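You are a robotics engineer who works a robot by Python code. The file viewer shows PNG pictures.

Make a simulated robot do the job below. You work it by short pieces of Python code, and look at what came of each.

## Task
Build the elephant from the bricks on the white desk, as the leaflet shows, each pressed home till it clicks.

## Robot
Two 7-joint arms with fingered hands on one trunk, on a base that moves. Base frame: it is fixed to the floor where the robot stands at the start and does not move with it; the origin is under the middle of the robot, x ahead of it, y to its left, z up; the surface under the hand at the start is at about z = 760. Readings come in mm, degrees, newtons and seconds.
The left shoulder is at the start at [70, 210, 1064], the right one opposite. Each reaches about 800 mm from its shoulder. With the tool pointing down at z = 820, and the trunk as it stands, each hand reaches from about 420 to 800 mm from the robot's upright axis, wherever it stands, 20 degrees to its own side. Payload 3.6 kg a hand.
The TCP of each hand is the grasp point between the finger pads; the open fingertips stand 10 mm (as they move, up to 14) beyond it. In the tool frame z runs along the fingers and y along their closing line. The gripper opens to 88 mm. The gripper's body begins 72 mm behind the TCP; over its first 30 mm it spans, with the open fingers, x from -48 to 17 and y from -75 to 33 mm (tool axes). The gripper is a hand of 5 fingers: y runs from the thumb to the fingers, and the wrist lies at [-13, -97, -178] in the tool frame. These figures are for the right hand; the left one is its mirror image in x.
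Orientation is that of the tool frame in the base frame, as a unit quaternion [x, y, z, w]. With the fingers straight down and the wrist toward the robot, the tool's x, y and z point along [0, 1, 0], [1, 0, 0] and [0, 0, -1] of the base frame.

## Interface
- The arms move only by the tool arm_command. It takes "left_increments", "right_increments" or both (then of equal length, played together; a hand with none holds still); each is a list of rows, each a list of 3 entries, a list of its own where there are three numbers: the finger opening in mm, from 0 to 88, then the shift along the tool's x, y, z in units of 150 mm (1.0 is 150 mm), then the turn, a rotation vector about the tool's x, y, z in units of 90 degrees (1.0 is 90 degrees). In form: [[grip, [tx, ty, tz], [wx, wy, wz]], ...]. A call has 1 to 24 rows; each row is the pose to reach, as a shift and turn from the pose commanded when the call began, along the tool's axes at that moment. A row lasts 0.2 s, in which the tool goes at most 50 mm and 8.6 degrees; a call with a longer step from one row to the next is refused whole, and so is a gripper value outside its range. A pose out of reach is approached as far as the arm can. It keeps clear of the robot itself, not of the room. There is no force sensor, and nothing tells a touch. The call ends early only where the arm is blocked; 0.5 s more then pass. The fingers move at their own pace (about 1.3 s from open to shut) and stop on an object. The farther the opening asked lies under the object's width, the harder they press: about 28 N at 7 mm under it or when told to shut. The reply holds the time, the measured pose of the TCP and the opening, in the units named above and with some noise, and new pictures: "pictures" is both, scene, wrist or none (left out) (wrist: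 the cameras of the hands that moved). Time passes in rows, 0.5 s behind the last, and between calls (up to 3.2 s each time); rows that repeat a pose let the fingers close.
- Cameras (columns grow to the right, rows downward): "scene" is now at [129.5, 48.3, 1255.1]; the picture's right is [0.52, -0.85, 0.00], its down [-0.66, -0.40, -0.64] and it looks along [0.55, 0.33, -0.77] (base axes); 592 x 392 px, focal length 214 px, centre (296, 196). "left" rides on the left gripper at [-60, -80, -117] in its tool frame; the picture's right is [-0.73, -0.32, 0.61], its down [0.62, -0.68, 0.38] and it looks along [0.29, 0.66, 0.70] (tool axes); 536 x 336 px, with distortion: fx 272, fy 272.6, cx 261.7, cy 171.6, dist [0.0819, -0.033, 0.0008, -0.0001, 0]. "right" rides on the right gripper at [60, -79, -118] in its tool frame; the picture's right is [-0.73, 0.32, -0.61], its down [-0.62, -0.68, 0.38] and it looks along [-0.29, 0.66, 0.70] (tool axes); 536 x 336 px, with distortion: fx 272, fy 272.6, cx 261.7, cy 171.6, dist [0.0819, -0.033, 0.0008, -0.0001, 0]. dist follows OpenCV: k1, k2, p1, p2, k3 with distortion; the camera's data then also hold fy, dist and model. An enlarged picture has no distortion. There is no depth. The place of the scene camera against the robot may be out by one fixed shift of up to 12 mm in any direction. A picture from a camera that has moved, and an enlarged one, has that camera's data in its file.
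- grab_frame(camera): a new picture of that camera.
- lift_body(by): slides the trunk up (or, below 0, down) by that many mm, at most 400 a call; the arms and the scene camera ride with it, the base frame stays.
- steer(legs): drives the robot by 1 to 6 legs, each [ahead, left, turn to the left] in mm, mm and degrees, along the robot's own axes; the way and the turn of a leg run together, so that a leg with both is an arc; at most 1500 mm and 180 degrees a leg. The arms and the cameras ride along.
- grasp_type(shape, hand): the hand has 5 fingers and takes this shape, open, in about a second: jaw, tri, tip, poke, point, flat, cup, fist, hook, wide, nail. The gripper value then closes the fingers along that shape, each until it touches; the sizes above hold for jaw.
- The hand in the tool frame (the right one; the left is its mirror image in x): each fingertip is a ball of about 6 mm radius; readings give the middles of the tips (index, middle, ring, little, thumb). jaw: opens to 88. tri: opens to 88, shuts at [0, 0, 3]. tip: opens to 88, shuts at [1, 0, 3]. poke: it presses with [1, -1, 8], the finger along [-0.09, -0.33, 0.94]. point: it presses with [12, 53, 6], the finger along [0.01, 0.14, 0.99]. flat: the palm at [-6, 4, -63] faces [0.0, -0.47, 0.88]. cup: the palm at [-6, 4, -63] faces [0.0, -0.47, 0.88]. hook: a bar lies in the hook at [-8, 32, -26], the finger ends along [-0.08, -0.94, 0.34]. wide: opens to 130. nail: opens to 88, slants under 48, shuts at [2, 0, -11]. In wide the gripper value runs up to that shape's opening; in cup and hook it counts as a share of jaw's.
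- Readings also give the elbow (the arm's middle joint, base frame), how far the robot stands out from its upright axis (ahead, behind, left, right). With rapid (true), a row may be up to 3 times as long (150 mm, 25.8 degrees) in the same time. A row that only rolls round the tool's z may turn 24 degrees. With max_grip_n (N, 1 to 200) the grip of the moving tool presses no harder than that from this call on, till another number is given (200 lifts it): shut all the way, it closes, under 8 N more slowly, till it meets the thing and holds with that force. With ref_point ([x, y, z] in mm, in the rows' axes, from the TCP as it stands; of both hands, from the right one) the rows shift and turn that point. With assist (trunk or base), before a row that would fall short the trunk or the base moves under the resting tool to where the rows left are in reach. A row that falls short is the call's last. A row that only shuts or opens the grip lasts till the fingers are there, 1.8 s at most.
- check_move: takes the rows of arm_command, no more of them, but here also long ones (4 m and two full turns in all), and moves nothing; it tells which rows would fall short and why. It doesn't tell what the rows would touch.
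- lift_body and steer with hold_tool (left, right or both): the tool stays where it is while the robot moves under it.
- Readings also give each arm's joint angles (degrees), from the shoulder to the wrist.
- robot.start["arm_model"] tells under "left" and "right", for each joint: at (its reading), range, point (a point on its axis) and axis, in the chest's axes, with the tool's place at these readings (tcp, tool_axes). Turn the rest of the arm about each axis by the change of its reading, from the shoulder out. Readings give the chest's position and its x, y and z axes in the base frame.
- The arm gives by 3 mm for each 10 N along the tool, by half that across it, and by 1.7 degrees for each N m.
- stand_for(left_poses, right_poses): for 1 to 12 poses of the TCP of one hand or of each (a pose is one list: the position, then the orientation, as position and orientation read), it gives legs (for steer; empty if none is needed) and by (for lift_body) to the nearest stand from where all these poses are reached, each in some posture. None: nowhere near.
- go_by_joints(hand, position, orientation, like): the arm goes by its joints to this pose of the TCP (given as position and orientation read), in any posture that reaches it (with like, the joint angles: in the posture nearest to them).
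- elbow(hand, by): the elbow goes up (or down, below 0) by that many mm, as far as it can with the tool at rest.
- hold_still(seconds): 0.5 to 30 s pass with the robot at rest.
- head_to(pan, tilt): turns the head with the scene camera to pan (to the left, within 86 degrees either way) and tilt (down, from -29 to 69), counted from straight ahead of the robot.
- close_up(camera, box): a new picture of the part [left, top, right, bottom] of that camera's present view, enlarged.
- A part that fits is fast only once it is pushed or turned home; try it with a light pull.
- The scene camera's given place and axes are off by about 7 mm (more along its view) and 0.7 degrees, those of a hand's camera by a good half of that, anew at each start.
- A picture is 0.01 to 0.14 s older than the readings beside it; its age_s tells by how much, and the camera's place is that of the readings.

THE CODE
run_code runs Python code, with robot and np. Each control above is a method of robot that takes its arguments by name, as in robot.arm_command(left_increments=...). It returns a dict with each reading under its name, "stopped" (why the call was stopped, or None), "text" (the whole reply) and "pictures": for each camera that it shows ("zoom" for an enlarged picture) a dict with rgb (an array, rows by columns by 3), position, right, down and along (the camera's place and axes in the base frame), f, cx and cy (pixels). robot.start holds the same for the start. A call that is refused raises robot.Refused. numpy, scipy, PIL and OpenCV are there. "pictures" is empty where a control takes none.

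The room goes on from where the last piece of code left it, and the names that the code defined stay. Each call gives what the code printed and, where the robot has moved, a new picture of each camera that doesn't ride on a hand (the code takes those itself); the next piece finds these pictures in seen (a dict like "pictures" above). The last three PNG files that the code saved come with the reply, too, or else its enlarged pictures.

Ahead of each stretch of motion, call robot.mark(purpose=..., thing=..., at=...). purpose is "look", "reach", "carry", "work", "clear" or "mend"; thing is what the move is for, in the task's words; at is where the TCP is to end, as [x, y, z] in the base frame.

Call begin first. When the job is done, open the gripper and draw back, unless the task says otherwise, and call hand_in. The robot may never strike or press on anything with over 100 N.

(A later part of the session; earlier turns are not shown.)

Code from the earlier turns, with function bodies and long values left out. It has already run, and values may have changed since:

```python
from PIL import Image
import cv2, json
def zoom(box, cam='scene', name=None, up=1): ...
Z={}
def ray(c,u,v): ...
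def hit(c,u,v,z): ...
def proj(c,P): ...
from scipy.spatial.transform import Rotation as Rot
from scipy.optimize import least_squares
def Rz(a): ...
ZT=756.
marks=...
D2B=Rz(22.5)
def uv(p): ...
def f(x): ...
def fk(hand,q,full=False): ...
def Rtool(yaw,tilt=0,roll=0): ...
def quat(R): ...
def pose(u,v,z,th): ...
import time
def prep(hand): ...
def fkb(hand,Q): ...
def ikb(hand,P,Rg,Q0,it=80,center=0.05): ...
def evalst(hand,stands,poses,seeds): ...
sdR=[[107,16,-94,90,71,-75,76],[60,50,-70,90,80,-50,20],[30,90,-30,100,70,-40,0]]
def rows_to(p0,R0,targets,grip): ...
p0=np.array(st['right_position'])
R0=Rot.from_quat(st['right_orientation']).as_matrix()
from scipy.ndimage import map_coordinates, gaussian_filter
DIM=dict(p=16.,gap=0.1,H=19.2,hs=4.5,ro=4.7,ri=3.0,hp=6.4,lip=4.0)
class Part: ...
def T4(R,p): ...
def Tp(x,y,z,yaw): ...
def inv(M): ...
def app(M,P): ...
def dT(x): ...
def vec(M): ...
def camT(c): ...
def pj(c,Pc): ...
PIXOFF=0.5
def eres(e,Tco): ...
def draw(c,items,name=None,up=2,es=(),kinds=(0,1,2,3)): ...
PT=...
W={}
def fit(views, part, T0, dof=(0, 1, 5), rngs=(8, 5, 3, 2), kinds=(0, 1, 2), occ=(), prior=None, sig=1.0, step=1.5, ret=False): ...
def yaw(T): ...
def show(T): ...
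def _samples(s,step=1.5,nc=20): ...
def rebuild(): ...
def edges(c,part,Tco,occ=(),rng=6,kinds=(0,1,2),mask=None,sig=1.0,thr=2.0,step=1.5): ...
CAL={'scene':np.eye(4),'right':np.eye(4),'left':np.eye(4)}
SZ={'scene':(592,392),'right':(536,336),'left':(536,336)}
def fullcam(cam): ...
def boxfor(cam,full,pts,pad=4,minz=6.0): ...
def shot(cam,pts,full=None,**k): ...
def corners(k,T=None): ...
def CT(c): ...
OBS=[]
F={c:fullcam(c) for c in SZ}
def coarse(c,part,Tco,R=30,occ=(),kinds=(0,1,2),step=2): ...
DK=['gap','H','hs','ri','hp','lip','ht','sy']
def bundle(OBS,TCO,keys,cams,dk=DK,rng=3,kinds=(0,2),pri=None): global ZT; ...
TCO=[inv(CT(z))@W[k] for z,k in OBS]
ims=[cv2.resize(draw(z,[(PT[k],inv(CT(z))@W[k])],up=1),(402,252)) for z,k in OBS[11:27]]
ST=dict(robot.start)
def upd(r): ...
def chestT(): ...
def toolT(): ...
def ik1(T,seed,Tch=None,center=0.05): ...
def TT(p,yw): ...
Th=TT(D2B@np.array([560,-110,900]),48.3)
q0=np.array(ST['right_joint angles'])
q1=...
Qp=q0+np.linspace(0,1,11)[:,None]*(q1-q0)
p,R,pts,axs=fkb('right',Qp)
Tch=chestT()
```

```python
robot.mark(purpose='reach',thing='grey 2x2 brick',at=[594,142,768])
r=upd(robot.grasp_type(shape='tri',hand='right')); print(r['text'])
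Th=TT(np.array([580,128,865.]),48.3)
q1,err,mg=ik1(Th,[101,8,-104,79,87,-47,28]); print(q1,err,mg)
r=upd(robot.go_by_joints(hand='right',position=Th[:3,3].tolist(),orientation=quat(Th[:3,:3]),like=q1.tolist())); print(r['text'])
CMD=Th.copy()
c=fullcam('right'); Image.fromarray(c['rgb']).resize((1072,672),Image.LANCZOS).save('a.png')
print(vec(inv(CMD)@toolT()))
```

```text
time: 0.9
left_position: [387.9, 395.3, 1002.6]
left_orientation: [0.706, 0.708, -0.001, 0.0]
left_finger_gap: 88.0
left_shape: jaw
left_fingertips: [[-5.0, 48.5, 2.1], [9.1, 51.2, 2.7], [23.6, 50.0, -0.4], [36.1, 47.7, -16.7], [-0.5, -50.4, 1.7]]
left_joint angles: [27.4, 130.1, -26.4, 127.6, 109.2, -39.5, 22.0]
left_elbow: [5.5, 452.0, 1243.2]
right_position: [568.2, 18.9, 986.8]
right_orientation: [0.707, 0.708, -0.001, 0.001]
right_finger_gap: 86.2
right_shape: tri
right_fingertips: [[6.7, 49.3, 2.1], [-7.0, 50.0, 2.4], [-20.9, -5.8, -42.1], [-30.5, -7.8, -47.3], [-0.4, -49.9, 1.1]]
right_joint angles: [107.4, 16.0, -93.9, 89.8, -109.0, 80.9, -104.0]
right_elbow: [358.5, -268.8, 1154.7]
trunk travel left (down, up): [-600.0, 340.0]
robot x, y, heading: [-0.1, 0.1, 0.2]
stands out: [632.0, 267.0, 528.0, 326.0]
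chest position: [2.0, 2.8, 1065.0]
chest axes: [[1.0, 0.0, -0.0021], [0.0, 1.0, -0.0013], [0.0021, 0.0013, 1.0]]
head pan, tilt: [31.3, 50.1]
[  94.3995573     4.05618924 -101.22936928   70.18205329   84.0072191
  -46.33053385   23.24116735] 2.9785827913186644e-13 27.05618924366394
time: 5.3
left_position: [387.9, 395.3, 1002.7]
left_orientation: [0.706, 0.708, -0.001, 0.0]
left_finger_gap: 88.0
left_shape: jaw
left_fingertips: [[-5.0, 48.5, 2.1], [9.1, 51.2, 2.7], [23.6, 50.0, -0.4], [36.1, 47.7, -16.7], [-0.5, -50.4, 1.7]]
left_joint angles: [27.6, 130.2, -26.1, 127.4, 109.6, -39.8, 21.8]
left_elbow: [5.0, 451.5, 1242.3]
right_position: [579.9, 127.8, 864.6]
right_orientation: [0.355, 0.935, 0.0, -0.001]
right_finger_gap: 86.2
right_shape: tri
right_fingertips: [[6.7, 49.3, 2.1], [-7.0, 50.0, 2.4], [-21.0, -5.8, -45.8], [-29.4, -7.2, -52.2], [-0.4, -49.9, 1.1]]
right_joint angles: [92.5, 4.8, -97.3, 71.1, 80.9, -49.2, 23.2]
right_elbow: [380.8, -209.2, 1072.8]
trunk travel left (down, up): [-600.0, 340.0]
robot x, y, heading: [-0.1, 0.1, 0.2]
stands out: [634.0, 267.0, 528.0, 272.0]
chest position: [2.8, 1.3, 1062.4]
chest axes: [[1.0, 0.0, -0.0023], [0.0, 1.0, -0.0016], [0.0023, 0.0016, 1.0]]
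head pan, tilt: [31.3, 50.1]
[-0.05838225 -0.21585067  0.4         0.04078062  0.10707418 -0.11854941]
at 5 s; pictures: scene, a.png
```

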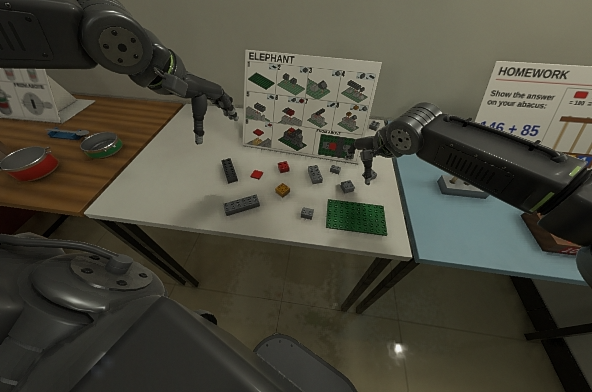

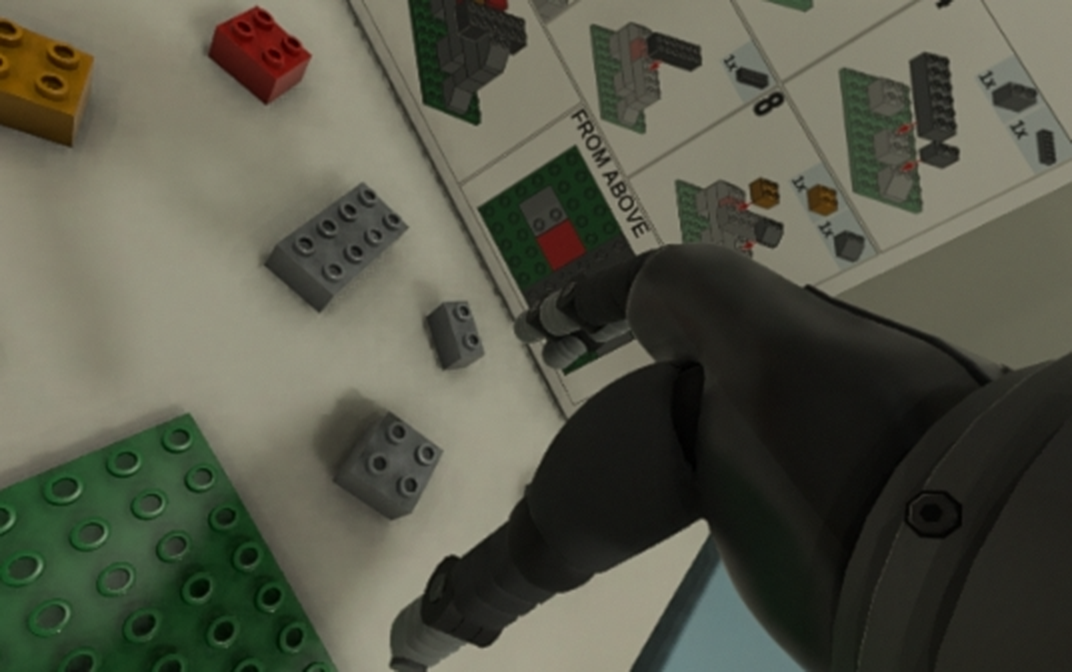

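```python
def bundle(OBS,TCO,keys,cams,dk=DK,rng=3,kinds=(0,2),occs=None,scale=True):
    global ZT
    ES=[]
    for n,((z,k),Tco) in enumerate(zip(OBS,TCO)):
        e=edges(z,PT[k],Tco,z.get('occ',()),rng,kinds); P0=PT[k].samples()[0][e['I']]; J=[]
        for d in dk:
            v=DIM[d]; DIM[d]=v+0.1; J.append((PT[k].samples()[0][e['I']]-P0)/0.1); DIM[d]=v
        PT[k].build(); e['J']=np.array(J); e['P0']=P0; e['sc']=1/np.sqrt(max(1,len(P0)/200)); ES.append(e)
    n1=6*len(cams); n2=n1+3*len(keys)
    sts=sorted({(z['cam'],z.get('t',0)) for z,k in OBS})
    n3=n2+1+len(dk)
    def unpack(x):
        C={c:dT(x[6*i:6*i+6]) for i,c in enumerate(cams)}
        Wn={k:Tp(x[n1+3*i],x[n1+3*i+1],x[n2],x[n1+3*i+2]) for i,k in enumerate(keys)}
        N={s:dT(x[n3+6*i:n3+6*i+6]) for i,s in enumerate(sts)}
        return C,Wn,x[n2+1:n3],N
    def f(x):
        C,Wn,dd,N=unpack(x); r=[]
        for (z,k),e in zip(OBS,ES):
            e['P']=e['P0']+np.tensordot(dd,e['J'],1) if len(dk) else e['P0']
            z['N']=N[(z['cam'],z.get('t',0))]
            r.append(eres(e,inv(z['T0']@C[z['cam']]@z['N'])@Wn[k])*e['sc'])
        for i,c in enumerate(cams):
            r.append(np.repeat(x[6*i:6*i+6]/(np.array([7,7,9,.5,.5,.5]) if c=='scene' else np.array([2.5,2.5,3,.3,.3,.3]))/3,9))
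        r.append(np.repeat(x[n3:]/np.tile([.25,.25,.25,.07,.07,.07],len(sts))/3,9))
        r.append(dd/3)
        return np.concatenate(r)
    for z,k in OBS: z['T0']=camT(z)
    x0=np.concatenate([vec(CAL[c]) for c in cams]+[[W[k][0,3],W[k][1,3],yaw(W[k])] for k in keys]+[[ZT],np.zeros(len(dk)+6*len(sts))])
    o=least_squares(f,x0,loss='soft_l1',f_scale=0.7,x_scale='jac',max_nfev=25)
    C,Wn,dd,N=unpack(o.x); CAL.update(C); W.update(Wn); ZT=o.x[n2]
    f(o.x)
    print([ (z['cam'][0],k,round(float(np.median(np.abs(eres(e,inv(CT(z)@z['N'])@W[k])))),2)) for (z,k),e in zip(OBS,ES)])
    for d,v in zip(dk,dd): DIM[d]=float(round(DIM[d]+v,3))
    rebuild()
    print(ZT,DIM,{c:np.round(vec(CAL[c]),2).tolist() for c in cams})
    print({s:np.round(vec(N[s]),2).tolist() for s in sts})
TCO=[inv(CT(z))@W[k] for z,k in OBS]
Fr=fullcam('right'); ims=[]
new=[(k,corners(k)) for k in ('g22a','g12','g24','red','org')]+[('plate',app(W['plate'],[[48,80,5],[-10,80,5],[48,20,5],[0,30,5]]))]
for k,pts in new:
    z=shot('right',pts,Fr,pad=10); z['t']=ST['time']
    Tco=inv(CT(z))@W[k]; ims.append(draw(z,[(PT[k],Tco)],up=1)[:330,:536])
    Tco,b=coarse(z,PT[k],Tco,R=20)
    Tco,info=fit([(z,np.eye(4))],PT[k],Tco,dof=range(6),kinds=(0,2),rngs=(6,4,3,2),prior=np.array([5,5,5,1,1,1.]))
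    print(k,b,info,show(CT(z)@Tco)); OBS.append((z,k)); TCO.append(Tco)
ims=[cv2.resize(i,(536,336)) for i in ims]
Image.fromarray(np.vstack([np.hstack(ims[i*3:i*3+3]) for i in range(2)])).save('a.png')
t0=time.time()
bundle(OBS,TCO,list(W),['scene','right','left'],dk=DK+['p']); print(time.time()-t0)
```

```text
g22a (np.float64(6.084311859820999), 10, -16) (334, 0.05, 1.0) ([595.85, 144.75, 755.37], np.float64(48.4), 'tilt', [-0.19, -0.18])
g12 (np.float64(6.871685708016171), 12, -18) (273, 0.03, 1.0) ([644.64, 207.64, 755.57], np.float64(96.35), 'tilt', [-0.26, -0.13])
g24 (np.float64(7.391772953240434), 8, -12) (455, 0.06, 0.99) ([590.0, 253.83, 756.0], np.float64(133.49), 'tilt', [0.01, 0.04])
red (np.float64(7.293463361416873), 10, -14) (329, 0.02, 1.0) ([565.51, 358.49, 755.62], np.float64(50.21), 'tilt', [-0.09, -0.05])
org (np.float64(7.528610738210169), 10, -14) (282, 0.02, 1.0) ([480.33, 304.76, 755.89], np.float64(78.35), 'tilt', [-0.02, 0.16])
plate (np.float64(7.243636842227947), 10, -12) (595, 0.12, 0.97) ([510.5, 83.52, 755.17], np.float64(22.77), 'tilt', [0.1, -0.38])
[('s', 'g22a', 0.18), ('s', 'g22b', 0.23), ('s', 's3', 0.26), ('s', 's2', 0.24), ('s', 's1', 0.18), ('s', 'g24', 0.27), ('s', 'g12', 0.15), ('s', 'red', 0.3), ('s', 'org', 0.15), ('s', 'g26', 0.16), ('s', 'tile', 0.07), ('s', 'd26', 0.3), ('s', 'plate', 0.14), ('r', 'g22a', 0.49), ('r', 's2', 0.19), ('r', 'g12', 0.19), ('r', 's3', 0.21), ('r', 'g22b', 0.17), ('r', 'plate', 0.42), ('l', 'g22a', 0.18), ('l', 'g12', 0.21), ('l', 'g24', 0.18), ('l', 'red', 0.16), ('l', 'org', 0.3), ('l', 'tile', 0.22), ('l', 'g26', 0.22), ('l', 'plate', 0.18), ('r', 'g22a', 0.16), ('r', 'g12', 0.14), ('r', 'g24', 0.16), ('r', 'red', 0.19), ('r', 'org', 0.12), ('r', 'plate', 0.31)]
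759.3813653731536 {'p': 15.74, 'gap': 0.282, 'H': 17.643, 'hs': 4.156, 'ro': 4.7, 'ri': 2.913, 'hp': 4.991, 'lip': 5.831, 'ht': 4.966, 'sy': -0.114} {'scene': [-1.08, -7.77, 13.96, -0.51, 0.29, -0.24], 'right': [-2.16, -1.25, -5.26, -0.03, 0.3, -0.08], 'left': [2.44, -1.14, 0.38, 0.29, -0.12, -0.21]}
{('left', 0): [0.02, -0.01, 0.0, 0.01, -0.01, -0.01], ('right', 0): [0.04, -0.06, -0.07, 0.02, 0.01, -0.01], ('right', 5.3): [-0.06, 0.04, 0.05, -0.02, 0.0, 0.01], ('scene', 0): [-0.0, -0.01, 0.01, -0.01, 0.01, -0.0]}
8.287978887557983
at 5 s; pictures: a.png
```

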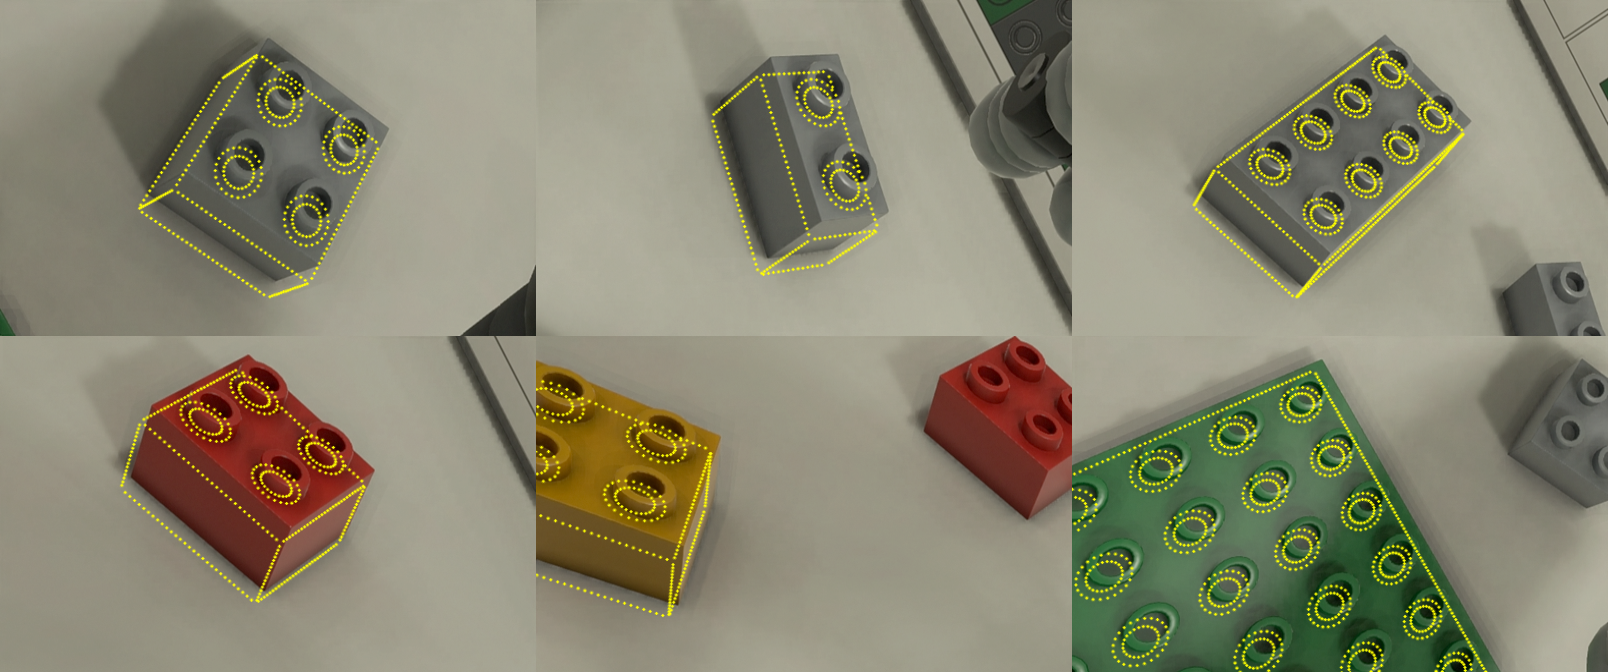

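```python
from scipy.spatial.transform import Slerp
GRIP=86.
LOG=[]
def send(Ts,gs,**k):
    global CMD,GRIP
    for i in range(0,len(Ts),24):
        tt=Ts[i:i+24]; gg=gs[i:i+24]
        r=upd(robot.arm_command(right_increments=rows_to(CMD[:3,3],CMD[:3,:3],[(T[:3,3],T[:3,:3]) for T in tt],gg),**k))
        CMD=tt[-1].copy(); GRIP=gg[-1]
        if r['stopped']:
            print('STOPPED',r['stopped']); print(r['text']); return r
    return r
def path(wps,v=38.,w=7.5,blend=0.,ease=True,nmin=1):
    # wps: list of poses; returns rows along a (corner-rounded) polyline from CMD
    Ts=[CMD]+list(wps); P=np.array([T[:3,3] for T in Ts]); Rs=Rot.from_matrix([T[:3,:3] for T in Ts])
    cost=[max(np.linalg.norm(P[i+1]-P[i])/v,np.degrees((Rs[i].inv()*Rs[i+1]).magnitude())/w,1e-3) for i in range(len(Ts)-1)]
    s=np.r_[0,np.cumsum(cost)]; L=s[-1]
    ss=np.linspace(0,L,400); PP=np.c_[[np.interp(ss,s,P[:,j]) for j in range(3)]].T
    if blend>0:
        sg=blend/L*400; n=int(3*sg)+1; n=min(n,398)
        ext=np.r_[2*PP[0]-PP[n:0:-1],PP,2*PP[-1]-PP[-2:-n-2:-1]]
        PP=gaussian_filter(ext,(sg,0))[n:n+400]
    N=max(nmin,int(np.ceil(L+(1.2 if ease and L>1 else 0))))
    sp=np.ones(N)
    if ease and N>=3: sp[0]=0.5; sp[-1]=0.3
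    if ease and N>=6: sp[-2]=0.7
    while sp.sum()<L/1.05: sp=np.r_[sp[:1],1,sp[1:]]
    u=np.minimum(np.cumsum(sp)/sp.sum()*L,L); sl=Slerp(s,Rs)
    return [T4(sl(x).as_matrix(),[np.interp(x,ss,PP[:,j]) for j in range(3)]) for x in u]
def go(wps,grip=None,v=38.,w=7.5,blend=0.,nmin=1,**k):
    Ts=path(wps,v,w,blend,nmin=nmin); g=GRIP if grip is None else grip
    return send(Ts,[g]*len(Ts),**k)
def up(T,dz): M=T.copy(); M[2,3]+=dz; return M
def stat():
    print('t',ST['time'],'pos',ST['right_position'],'err',np.round(vec(inv(CMD)@toolT()),2),'gap',ST['right_finger_gap'],'tips',[ST['right_fingertips'][i] for i in(0,1,4)],'q',ST['right_joint angles'],'elbow',ST['right_elbow'])
def view(name='a.png',cam='right'):
    c=fullcam(cam); Image.fromarray((255*(c['rgb']/255.)**0.75).astype(np.uint8)).resize((c['rgb'].shape[1]*2,c['rgb'].shape[0]*2),Image.LANCZOS).save(name); return c
print(show(W['g22a']))
G=TT(W['g22a'][:3,3]+[0,0,18],yaw(W['g22a']))
go([up(G,28)],grip=48); stat()
Fr=view('a.png')
z=shot('right',corners('g22a'),Fr,pad=20); z['t']=ST['time']
draw(z,[(PT['g22a'],inv(CT(z))@W['g22a'])],'b.png')
```

```text
([590.02, 144.21, 759.38], np.float64(48.3), 'tilt', [0.0, 0.0])
t 6.5 pos [591.2, 143.8, 805.1] err [-1.16  0.48  0.28  0.04  0.11 -0.12] gap 43.9 tips [[6.4, 28.3, 3.3], [-7.1, 29.7, 2.4], [-0.8, -26.1, 2.4]] q [85.4, -0.5, -99.6, 61.6, 78.4, -43.8, 20.1] elbow [373.1, -178.9, 1037.2]
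at 6 s; pictures: scene, a.png, b.png
```

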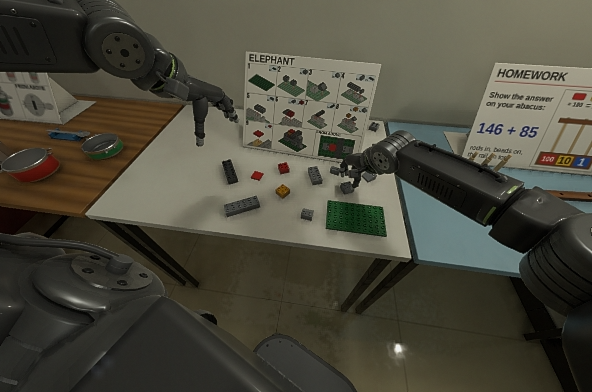

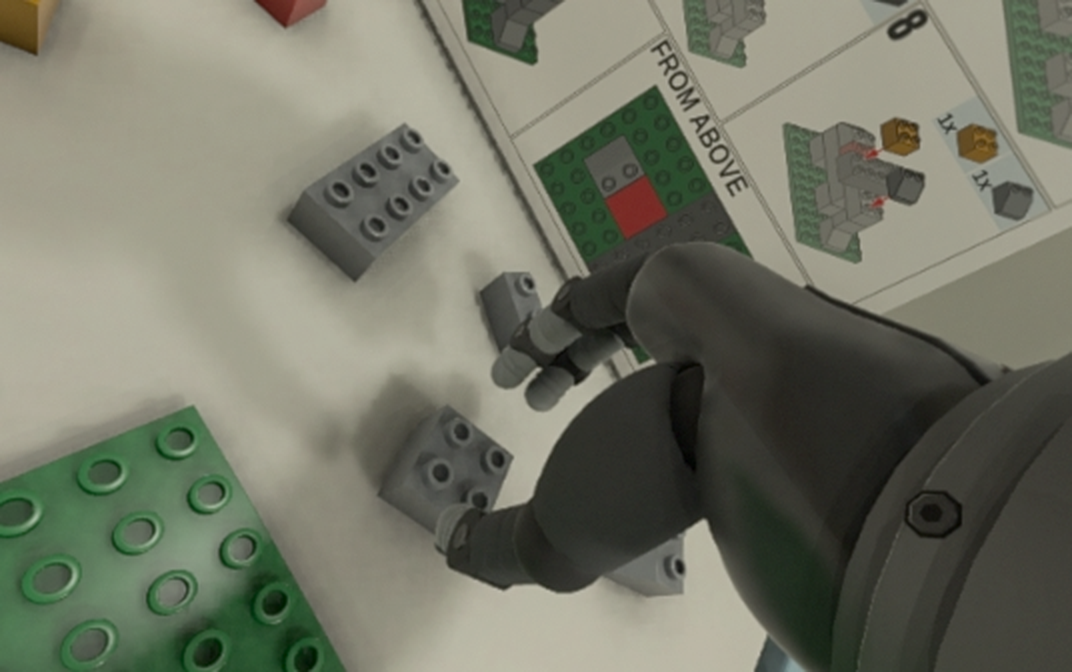

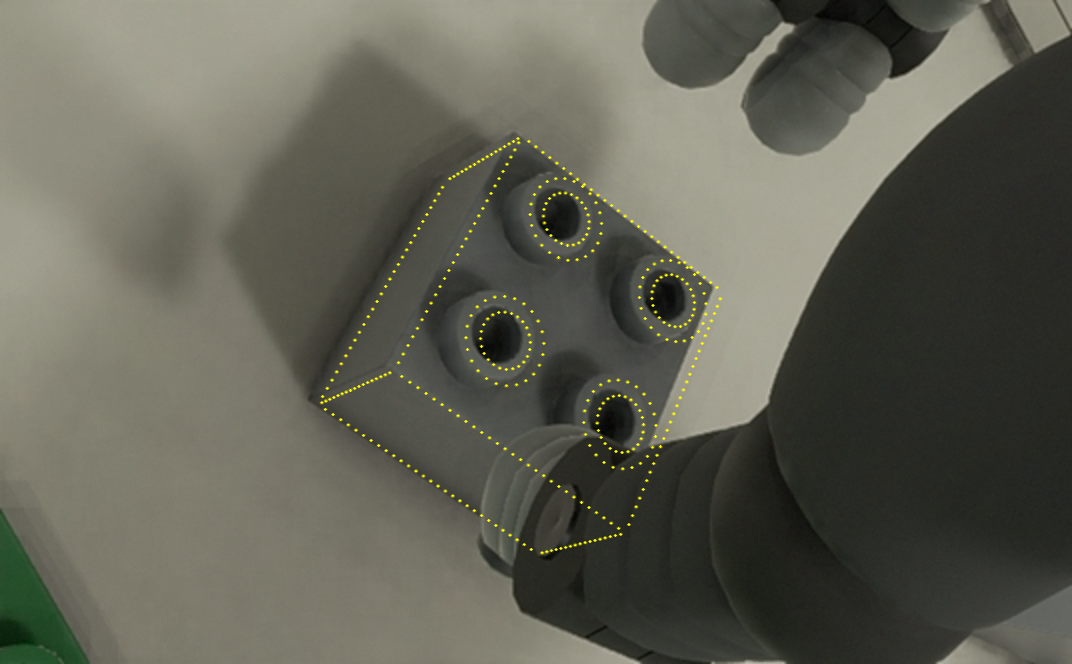

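```python
MNT=inv(toolT())@camT(Fr); print(np.round(MNT,3))
def tipdraw(z,im,up=2):
    Tct=inv(CT(z))@toolT()
    for i in (0,1,4):
        pc=app(Tct,ST['right_fingertips'][i]); d=pc/np.linalg.norm(pc); a=np.cross(d,[0,0,1]); a/=np.linalg.norm(a); b=np.cross(d,a)
        an=np.arange(40)*np.pi/20
        for x,y in pj(z,pc+6*(np.outer(np.cos(an),a)+np.outer(np.sin(an),b)))*up: cv2.circle(im,(int(x),int(y)),1,(255,0,0),-1)
    return im
zt=zoom([205,160,340,290],'right'); zt['cam']='right'
Image.fromarray(tipdraw(zt,draw(zt,[],up=3),3)).save('a.png')
zs=shot('scene',app(toolT(),np.array([[0,40,50],[0,-40,50],[0,0,-40]]))); 
Image.fromarray(tipdraw(zs,draw(zs,[(PT['g22a'],inv(CT(zs))@W['g22a'])],up=2),2)).save('b.png')
```

```text
[[  -0.726   -0.624   -0.289   61.34 ]
 [   0.324   -0.682    0.656  -79.312]
 [  -0.606    0.382    0.697 -118.429]
 [   0.       0.       0.       1.   ]]
at 6 s; pictures: a.png, b.png
```

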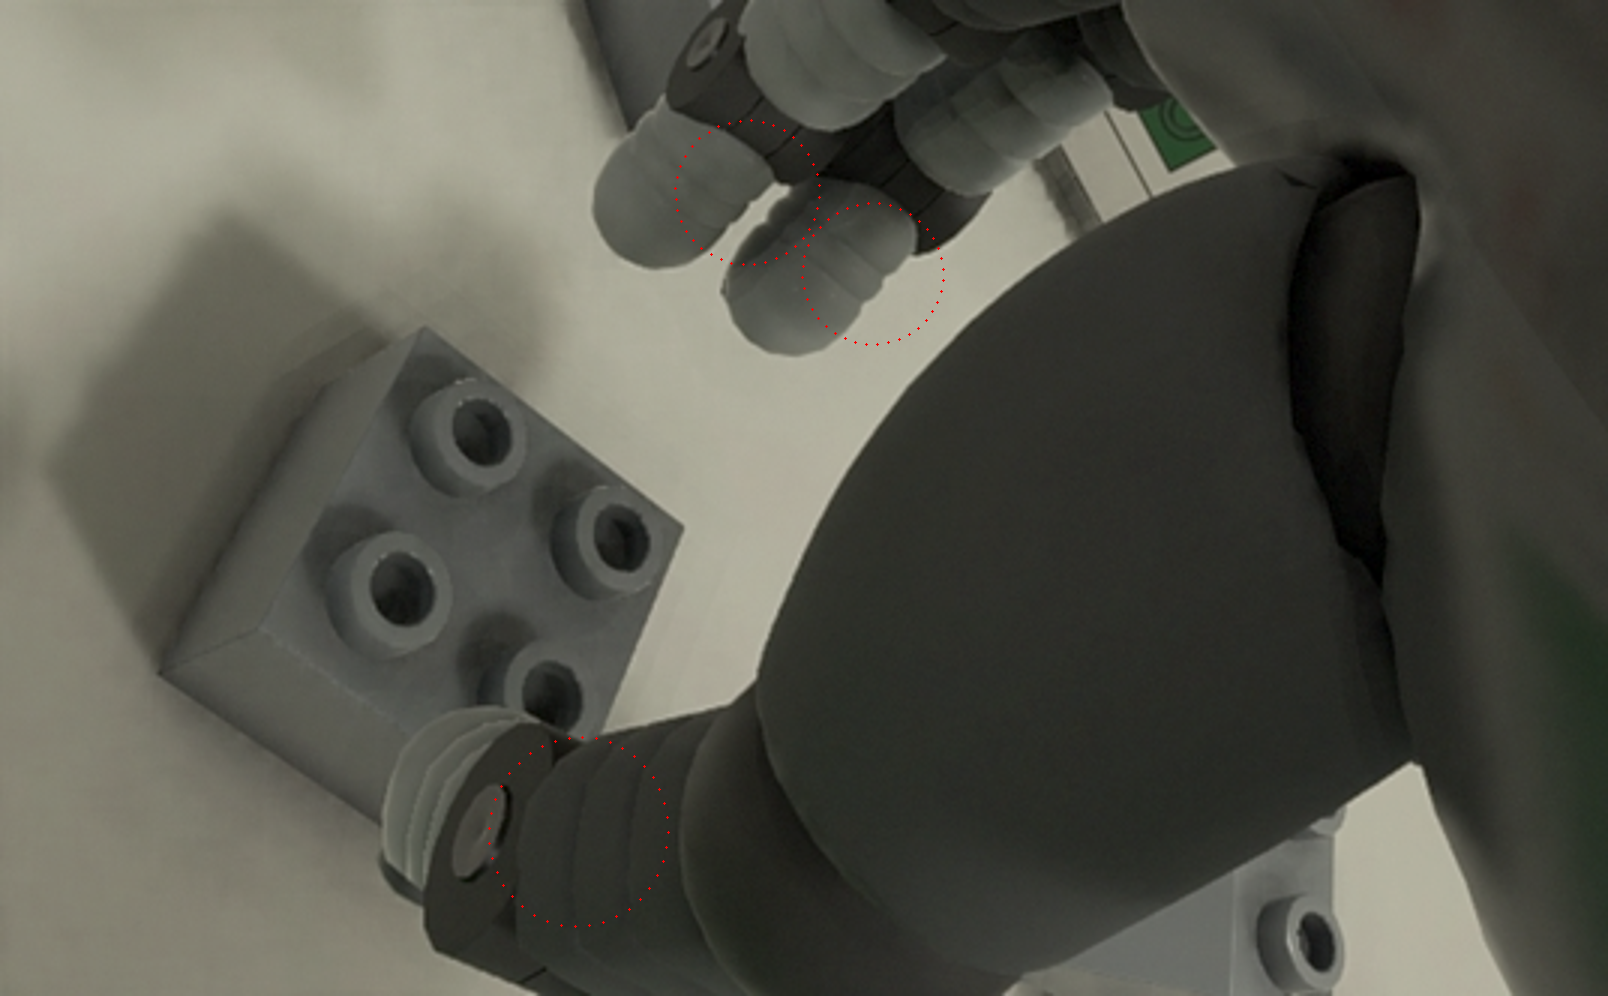

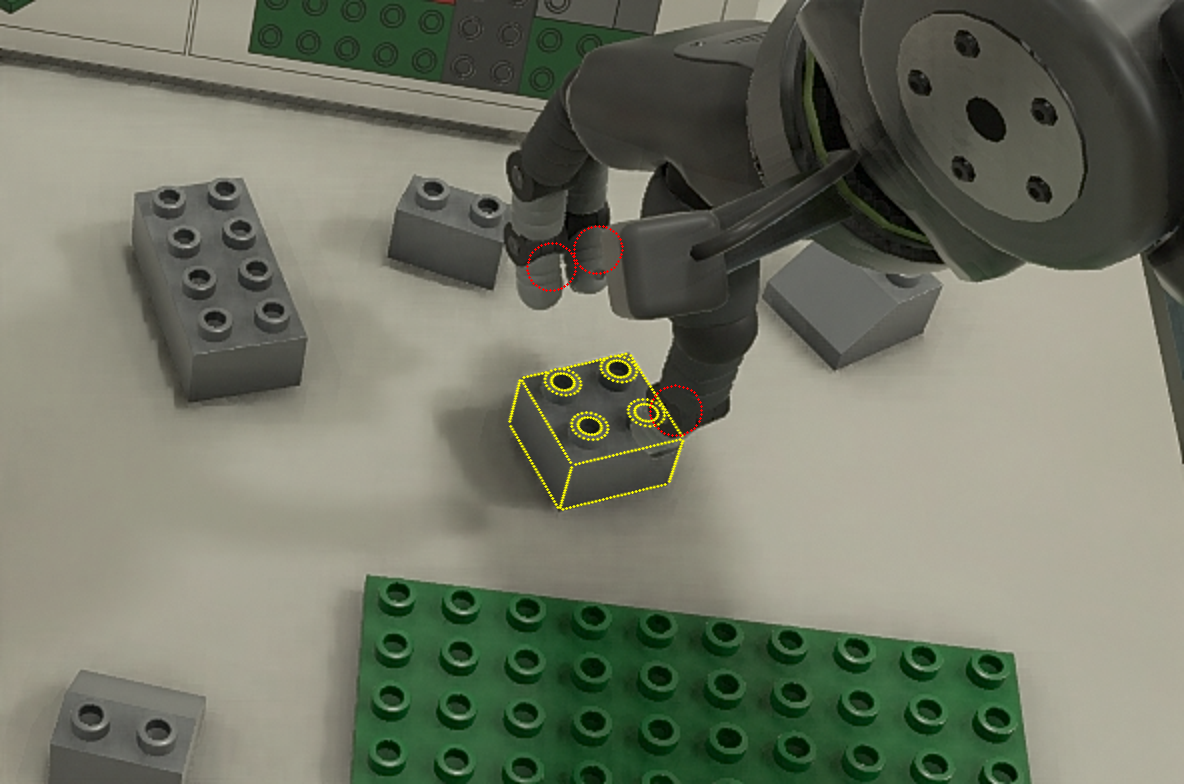

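```python
print('CMD->cam',np.round((inv(CMD)@camT(Fr))[:3,3],2), np.round((inv(CMD)@camT(fullcam('right')))[:3,3],2))
print('start',np.round((inv(T4(R0,p0))@camT(F['right']))[:3,3],2), 'hover',np.round((inv(Th)@camT(OBS[-1][0]))[:3,3],2))
Tl0=T4(Rot.from_quat(robot.start['left_orientation']).as_matrix(),robot.start['left_position'])
print('left',np.round((inv(Tl0)@camT(F['left']))[:3,3],2))
def rayw(z,u,v,cal=True):
    T=CT(z) if cal else camT(z); d=T[:3,:3]@np.array([(u-z['cx'])/z['f'],(v-z['cy'])/z['f'],1]); return T[:3,3],d/np.linalg.norm(d)
def tri(rs):
    A=sum(np.eye(3)-np.outer(d,d) for o,d in rs); b=sum((np.eye(3)-np.outer(d,d))@o for o,d in rs); p=np.linalg.solve(A,b)
    return p,[round(np.linalg.norm(np.cross(p-o,d)),2) for o,d in rs]
for a,b in (((657,207),(540,288)),((788,293),(588,273))):
    p,e=tri([rayw(zt,a[0]/3,a[1]/3),rayw(zs,b[0]/2,b[1]/2)]); print(np.round(app(inv(CMD),p),1),e, 'radius',62/3/zt['f']*app(inv(CT(zt)),p)[2])
for cal in (True,False):
    Tct=inv(CT(zt) if cal else camT(zt))@CMD
    print(pj(zt,app(Tct,np.array(ST['right_fingertips'])[[0,1,4]]))*3)
zs2=zoom([325,160,375,195]); Image.fromarray((255*(zs2['rgb']/255.)**0.6).astype(np.uint8)).resize((1184,784),Image.BICUBIC).save('a.png')
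zl=zoom([380,0,536,100],'left'); Image.fromarray((255*(zl['rgb']/255.)**0.6).astype(np.uint8)).resize((1072,672),Image.BICUBIC).save('b.png')
```

```text
CMD->cam [  59.79  -78.88 -118.32] [  59.79  -78.88 -118.32]
start [  57.95  -79.98 -117.17] hover [  59.79  -78.85 -118.8 ]
left [ -59.74  -79.44 -117.6 ]
[13.4 19.2  0.2] [np.float64(0.51), np.float64(0.51)] radius 4.850849344436224
[ 2.2 17.2 -4. ] [np.float64(0.31), np.float64(0.31)] radius 4.82036684237503
[[738.48018048 187.42921194]
 [864.81314183 269.18208109]
 [565.31356863 827.22645388]]
[[723.83493315 176.17807631]
 [854.76639186 260.57670317]
 [538.42616258 837.64997495]]
at 6 s; pictures: a.png, b.png
```

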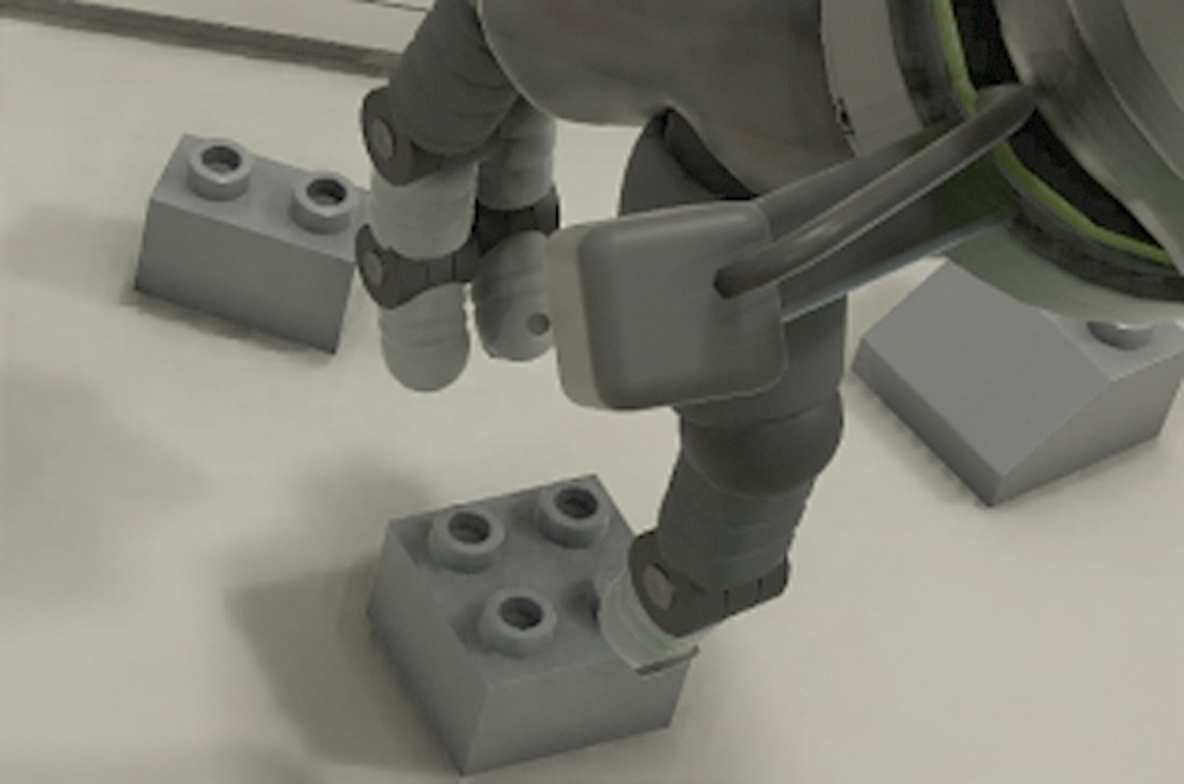

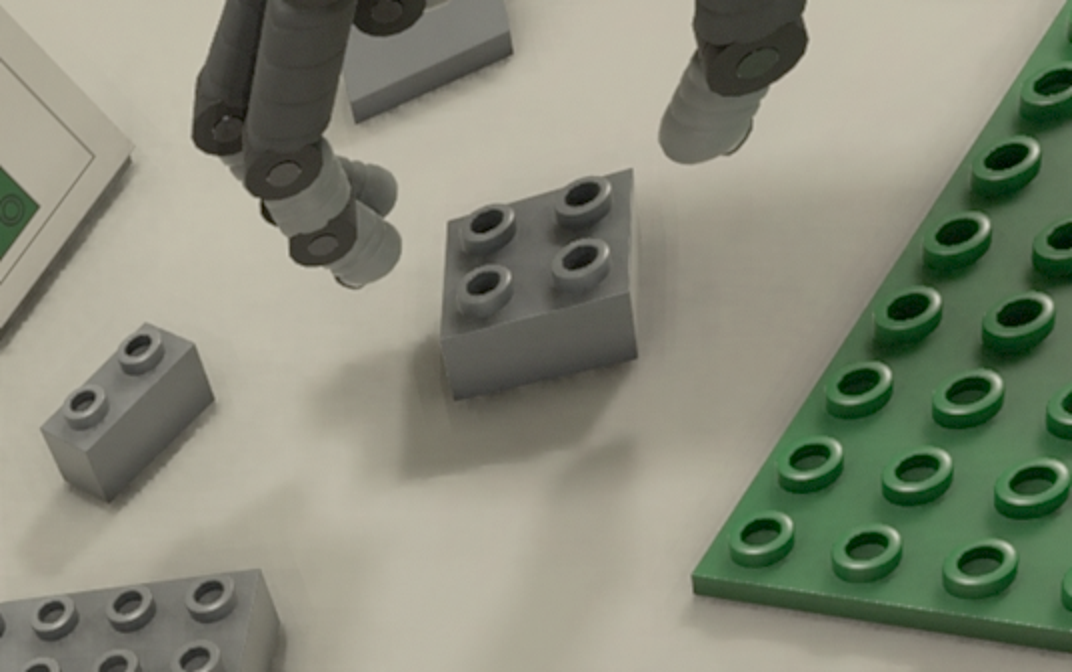

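```python
zl['cam']='left'; sx=1072/zl['rgb'].shape[1]; sy=672/zl['rgb'].shape[0]; print(sx,sy)
def tiptri():
    for a,b,c in (((657,207),(540,288),(367,251)),((788,293),(588,273),(368,188)),(None,(652,432),(693,128))):
        rs=[rayw(zs,b[0]/2,b[1]/2),rayw(zl,c[0]/sx,c[1]/sy)]+([rayw(zt,a[0]/3,a[1]/3)] if a else [])
        p,e=tri(rs); print(np.round(app(inv(CMD),p),1),e)
tiptri()
def addobs(cam,k,pts=None,pad=10,full=None,R=16):
    z=shot(cam,corners(k) if pts is None else pts,full,pad=pad); z['t']=ST['time']
    Tco=inv(CT(z))@W[k]
    Tco,b=coarse(z,PT[k],Tco,R=R)
    Tco,info=fit([(z,np.eye(4))],PT[k],Tco,dof=range(6),kinds=(0,2),rngs=(6,4,3,2),prior=np.array([5,5,5,1,1,1.]))
    print(cam,k,b[1:],info,show(CT(z)@Tco)); OBS.append((z,k)); TCO.append(Tco); return z
TCO=[inv(CT(z)@z['N'])@W[k] for z,k in OBS]
addobs('right','g22a'); addobs('right','g24'); addobs('right','plate',app(W['plate'],[[48,80,5],[0,80,5],[48,20,5],[10,30,5]]))
for k in ('g22a','g24','red','org','plate','s1','g26'): addobs('scene',k,pad=4)
for k in ('g22a','g24','red','org','g26'): addobs('left',k)
bundle(OBS,TCO,list(W),['scene','right','left'],dk=DK+['p'])
tiptri()
```

```text
2.0 2.0240963855421685
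[10.3 24.4  6. ] [np.float64(0.41), np.float64(0.6), np.float64(1.0)]
[-2.8 24.3  3.6] [np.float64(0.11), np.float64(1.14), np.float64(1.04)]
[  3.5 -26.6   6.3] [np.float64(0.97), np.float64(0.97)]
right g22a (-6, -2) (311, 0.05, 0.99) ([589.68, 145.11, 758.41], np.float64(48.56), 'tilt', [0.1, -0.17])
right g24 (-4, -2) (450, 0.06, 0.99) ([584.24, 252.69, 758.67], np.float64(133.5), 'tilt', [0.01, -0.01])
right plate (-2, -4) (465, 0.14, 0.93) ([505.99, 84.95, 758.01], np.float64(22.82), 'tilt', [0.26, -0.65])
scene g22a (0, 0) (318, 0.06, 0.97) ([591.66, 144.62, 757.85], np.float64(48.35), 'tilt', [0.02, 0.05])
scene g24 (0, 0) (444, 0.09, 1.0) ([585.67, 252.56, 758.54], np.float64(133.5), 'tilt', [0.01, -0.42])
scene red (0, 0) (331, 0.06, 0.98) ([560.65, 355.13, 759.26], np.float64(50.11), 'tilt', [-0.09, -0.47])
scene org (0, 0) (332, 0.04, 1.0) ([477.11, 302.86, 758.71], np.float64(78.39), 'tilt', [0.07, -0.23])
scene plate (0, 0) (1661, 0.16, 0.98) ([506.02, 84.19, 759.63], np.float64(22.72), 'tilt', [0.0, -0.09])
scene s1 (0, 0) (313, 0.04, 0.98) ([445.4, 200.92, 760.48], np.float64(106.05), 'tilt', [-0.03, 0.21])
scene g26 (0, 0) (555, 0.1, 1.0) ([371.26, 369.4, 759.55], np.float64(52.96), 'tilt', [0.01, -0.23])
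left g22a (0, 0) (327, 0.04, 0.97) ([589.68, 144.46, 759.63], np.float64(48.4), 'tilt', [-0.03, -0.26])
left g24 (0, 0) (456, 0.06, 0.99) ([584.96, 251.88, 758.82], np.float64(133.55), 'tilt', [-0.13, -0.02])
left red (0, 2) (338, 0.05, 0.98) ([560.96, 354.88, 758.38], np.float64(50.3), 'tilt', [-0.12, -0.23])
left org (0, 0) (328, 0.05, 1.0) ([477.01, 302.17, 758.33], np.float64(78.35), 'tilt', [-0.25, 0.04])
left g26 (0, 0) (546, 0.12, 1.0) ([371.09, 369.44, 759.37], np.float64(53.02), 'tilt', [0.11, -0.71])
[('s', 'g22a', 0.18), ('s', 'g22b', 0.24), ('s', 's3', 0.27), ('s', 's2', 0.24), ('s', 's1', 0.18), ('s', 'g24', 0.26), ('s', 'g12', 0.15), ('s', 'red', 0.31), ('s', 'org', 0.16), ('s', 'g26', 0.16), ('s', 'tile', 0.07), ('s', 'd26', 0.31), ('s', 'plate', 0.14), ('r', 'g22a', 0.49), ('r', 's2', 0.2), ('r', 'g12', 0.19), ('r', 's3', 0.21), ('r', 'g22b', 0.16), ('r', 'plate', 0.4), ('l', 'g22a', 0.16), ('l', 'g12', 0.22), ('l', 'g24', 0.19), ('l', 'red', 0.17), ('l', 'org', 0.3), ('l', 'tile', 0.22), ('l', 'g26', 0.23), ('l', 'plate', 0.21), ('r', 'g22a', 0.14), ('r', 'g12', 0.14), ('r', 'g24', 0.16), ('r', 'red', 0.2), ('r', 'org', 0.13), ('r', 'plate', 0.29), ('r', 'g22a', 0.22), ('r', 'g24', 0.16), ('r', 'plate', 0.44), ('s', 'g22a', 0.24), ('s', 'g24', 0.24), ('s', 'red', 0.26), ('s', 'org', 0.19), ('s', 'plate', 0.19), ('s', 's1', 0.16), ('s', 'g26', 0.18), ('l', 'g22a', 0.27), ('l', 'g24', 0.15), ('l', 'red', 0.17), ('l', 'org', 0.28), ('l', 'g26', 0.23)]
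758.0453750405544 {'p': 15.818, 'gap': 0.288, 'H': 17.462, 'hs': 4.171, 'ro': 4.7, 'ri': 2.926, 'hp': 4.778, 'lip': 5.587, 'ht': 4.718, 'sy': -0.125} {'scene': [-1.82, -7.09, 12.33, -0.52, 0.28, -0.26], 'right': [-2.34, -1.17, -5.36, -0.05, 0.33, -0.11], 'left': [1.8, 0.15, -0.12, 0.27, -0.13, -0.22]}
{('left', 0): [-0.01, 0.08, 0.08, 0.01, 0.01, -0.02], ('left', 6.5): [0.03, -0.08, -0.08, 0.0, -0.02, 0.01], ('right', 0): [0.1, -0.11, -0.14, 0.05, -0.01, -0.0], ('right', 5.3): [-0.34, 0.01, 0.44, 0.01, -0.04, 0.03], ('right', 6.5): [0.17, 0.09, -0.26, -0.06, 0.07, -0.04], ('scene', 0): [-0.02, -0.01, 0.01, -0.0, 0.0, -0.0], ('scene', 6.5): [0.02, -0.0, 0.0, -0.01, 0.0, -0.0]}
[10.  25.1  7.5] [np.float64(0.2), np.float64(0.48), np.float64(0.67)]
[-3.1 25.1  5.2] [np.float64(0.36), np.float64(1.02), np.float64(0.67)]
[  3.4 -26.2   7.8] [np.float64(1.03), np.float64(1.03)]
at 6 s; pictures: 123_zoom.png, 125_zoom.png, 127_zoom.png
```

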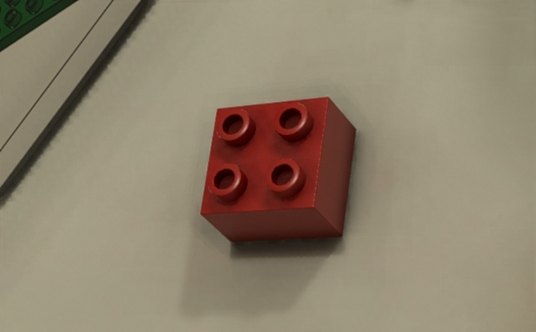

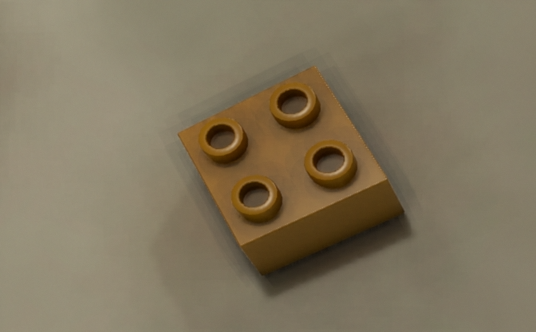

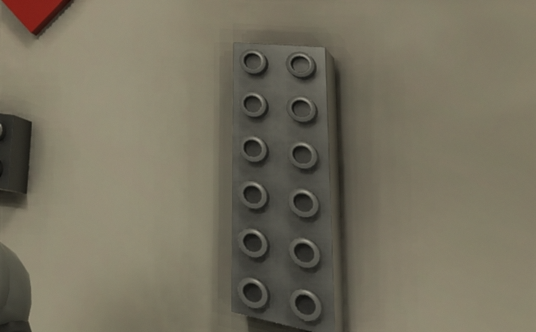

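```python
def bundle(OBS,TCO,keys,cams,dk=DK,rng=3,kinds=(0,1,2),extra=None,loose=(),quiet=False):
    global ZT
    ES=[]
    for n,((z,k),Tco) in enumerate(zip(OBS,TCO)):
        e=edges(z,PT[k],Tco,z.get('occ',()),rng,kinds); P0=PT[k].samples()[0][e['I']]; J=[]
        for d in dk:
            v=DIM[d]; DIM[d]=v+0.1; J.append((PT[k].samples()[0][e['I']]-P0)/0.1); DIM[d]=v
        PT[k].build(); e['J']=np.array(J); e['P0']=P0; e['sc']=1/np.sqrt(max(1,len(P0)/200)); ES.append(e)
    n1=6*len(cams); n2=n1+3*len(keys)
    sts=sorted({(z['cam'],z.get('t',0)) for z,k in OBS})
    n3=n2+1+len(dk)
    sg=np.concatenate([np.array([.2,.2,.2,.06,.06,.06])*(8 if s in loose else 1) for s in sts])
    def unpack(x):
        C={c:dT(x[6*i:6*i+6]) for i,c in enumerate(cams)}
        Wn={k:Tp(x[n1+3*i],x[n1+3*i+1],x[n2],x[n1+3*i+2]) for i,k in enumerate(keys)}
        N={s:dT(x[n3+6*i:n3+6*i+6]) for i,s in enumerate(sts)}
        return C,Wn,x[n2+1:n3],N
    def f(x):
        C,Wn,dd,N=unpack(x); r=[]
        for (z,k),e in zip(OBS,ES):
            e['P']=e['P0']+np.tensordot(dd,e['J'],1) if len(dk) else e['P0']
            z['N']=N[(z['cam'],z.get('t',0))]
            r.append(eres(e,inv(z['T0']@C[z['cam']]@z['N'])@Wn[k])*e['sc'])
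        for i,c in enumerate(cams):
            r.append(np.repeat(x[6*i:6*i+6]/(np.array([8,8,10,.5,.5,.5]) if c=='scene' else np.array([2.5,2.5,3.5,.3,.3,.3]))/3,9))
        r.append(np.repeat(x[n3:]/sg/3,9))
        r.append(dd/3)
        if extra: r.append(np.repeat(extra(C)/3,9))
        return np.concatenate(r)
    for z,k in OBS: z['T0']=camT(z)
    x0=np.concatenate([vec(CAL[c]) for c in cams]+[[W[k][0,3],W[k][1,3],yaw(W[k])] for k in keys]+[[ZT],np.zeros(len(dk)+6*len(sts))])
    o=least_squares(f,x0,loss='soft_l1',f_scale=0.7,x_scale='jac',max_nfev=25)
    C,Wn,dd,N=unpack(o.x); CAL.update(C); W.update(Wn); ZT=o.x[n2]
    f(o.x)
    if not quiet: print([ (z['cam'][0],k,round(float(np.median(np.abs(eres(e,inv(CT(z)@z['N'])@W[k])))),2)) for (z,k),e in zip(OBS,ES)])
    for d,v in zip(dk,dd): DIM[d]=float(round(DIM[d]+v,3))
    rebuild()
    print(ZT,DIM,{c:np.round(vec(CAL[c]),2).tolist() for c in cams})
    print({s:np.round(vec(N[s]),2).tolist() for s in sts})
dH=1.2*DIM['p']-DIM['H']
for d in ('H','hp','ht','lip'): DIM[d]+=dH
ZT-=dH
for k in W: W[k][2,3]=ZT
rebuild()
TIPS=app(CMD,np.array([(6.4,27.6,4.0),(-7.1,29.0,3.1),(-0.8,-25.5,3.2)]))
TOB=[(zt,657/3,207/3,0),(zt,788/3,293/3,1),(zs,270,144,0),(zs,294,136.5,1),(zs,326,216,2),(zl,367/sx,251/sy,0),(zl,368/sx,188/sy,1),(zl,693/sx,128/sy,2)]
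def extra(C):
    r=[]
    for z,u,v,i in TOB:
        pc=app(inv(camT(z)@C[z['cam']]),TIPS[i]); r+=list((pj(z,pc[None])[0]-[u,v])*pc[2]/z['f']/1.0)
    return np.array(r)
for it in range(2):
    TCO=[inv(CT(z)@z['N'])@W[k] for z,k in OBS]
    bundle(OBS,TCO,list(W),['scene','right','left'],dk=DK+['p'],extra=extra,loose=[('right',0)],quiet=True)
tiptri(); print(np.round(extra(CAL),1))
for k in W: print(k,show(W[k]))
z,k=OBS[27]; draw(z,[(PT[k],inv(CT(z)@z['N'])@W[k])],'a.png')
```

```text
759.6826568933825 {'p': 15.991, 'gap': 0.301, 'H': 18.94, 'hs': 4.216, 'ro': 4.7, 'ri': 2.96, 'hp': 6.149, 'lip': 6.944, 'ht': 6.089, 'sy': -0.133} {'scene': [0.21, -11.4, 4.6, -0.54, 0.21, -0.34], 'right': [3.17, -1.9, -7.23, 0.0, 0.32, -0.19], 'left': [-3.48, -2.58, -4.26, 0.18, -0.12, -0.28]}
{('left', 0): [-0.01, 0.07, 0.08, 0.02, -0.01, -0.03], ('left', 6.5): [-0.04, -0.1, -0.07, -0.0, -0.02, 0.0], ('right', 0): [0.95, -3.13, -0.28, 0.05, -0.07, -0.01], ('right', 5.3): [-0.08, -0.02, 0.07, 0.03, -0.06, 0.03], ('right', 6.5): [0.04, 0.09, -0.09, -0.05, 0.06, -0.04], ('scene', 0): [-0.03, 0.04, 0.01, -0.01, -0.02, -0.0], ('scene', 6.5): [-0.01, -0.01, 0.01, -0.02, -0.02, 0.0]}
759.7061960931097 {'p': 15.992, 'gap': 0.302, 'H': 18.913, 'hs': 4.218, 'ro': 4.7, 'ri': 2.96, 'hp': 6.128, 'lip': 6.906, 'ht': 6.087, 'sy': -0.144} {'scene': [0.21, -11.45, 4.58, -0.55, 0.21, -0.34], 'right': [3.18, -1.91, -7.23, 0.0, 0.31, -0.19], 'left': [-3.51, -2.58, -4.25, 0.18, -0.12, -0.28]}
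{('left', 0): [-0.0, 0.07, 0.08, 0.02, -0.01, -0.03], ('left', 6.5): [-0.04, -0.11, -0.07, -0.0, -0.02, 0.0], ('right', 0): [0.99, -3.17, -0.28, 0.05, -0.08, -0.01], ('right', 5.3): [-0.08, -0.02, 0.08, 0.03, -0.06, 0.03], ('right', 6.5): [0.04, 0.08, -0.09, -0.05, 0.06, -0.04], ('scene', 0): [-0.02, 0.04, 0.0, -0.01, -0.02, -0.0], ('scene', 6.5): [-0.01, -0.02, 0.01, -0.02, -0.02, 0.0]}
[ 6.5 27.6  4.1] [np.float64(0.36), np.float64(0.28), np.float64(0.63)]
[-6.8 27.5  1.7] [np.float64(0.21), np.float64(0.82), np.float64(0.63)]
[ -0.3 -24.4   4.4] [np.float64(0.85), np.float64(0.85)]
[ 0.8 -0.2  0.4 -0.7  0.   0.2 -0.5 -0.2  1.7 -0.8  0.2 -0.  -0.9  1.9
  1.8 -1. ]
g22a ([594.44, 143.86, 759.71], np.float64(48.5), 'tilt', [0.0, 0.0])
g22b ([958.47, 179.72, 759.71], np.float64(86.4), 'tilt', [0.0, 0.0])
s3 ([849.9, 128.68, 759.71], np.float64(129.93), 'tilt', [0.0, 0.0])
s2 ([679.86, 103.49, 759.71], np.float64(-120.79), 'tilt', [0.0, 0.0])
s1 ([448.0, 201.42, 759.71], np.float64(106.13), 'tilt', [0.0, 0.0])
g24 ([588.73, 253.33, 759.71], np.float64(133.63), 'tilt', [0.0, 0.0])
g12 ([643.12, 206.85, 759.71], np.float64(96.33), 'tilt', [0.0, 0.0])
red ([563.85, 357.69, 759.71], np.float64(50.3), 'tilt', [0.0, 0.0])
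org ([478.81, 304.19, 759.71], np.float64(78.49), 'tilt', [0.0, 0.0])
g26 ([371.69, 372.08, 759.71], np.float64(53.01), 'tilt', [0.0, 0.0])
tile ([494.79, 415.74, 759.71], np.float64(101.33), 'tilt', [0.0, 0.0])
d26 ([458.48, 498.53, 759.71], np.float64(144.26), 'tilt', [0.0, 0.0])
plate ([509.32, 82.6, 759.71], np.float64(22.8), 'tilt', [0.0, 0.0])
at 6 s; pictures: a.png
```

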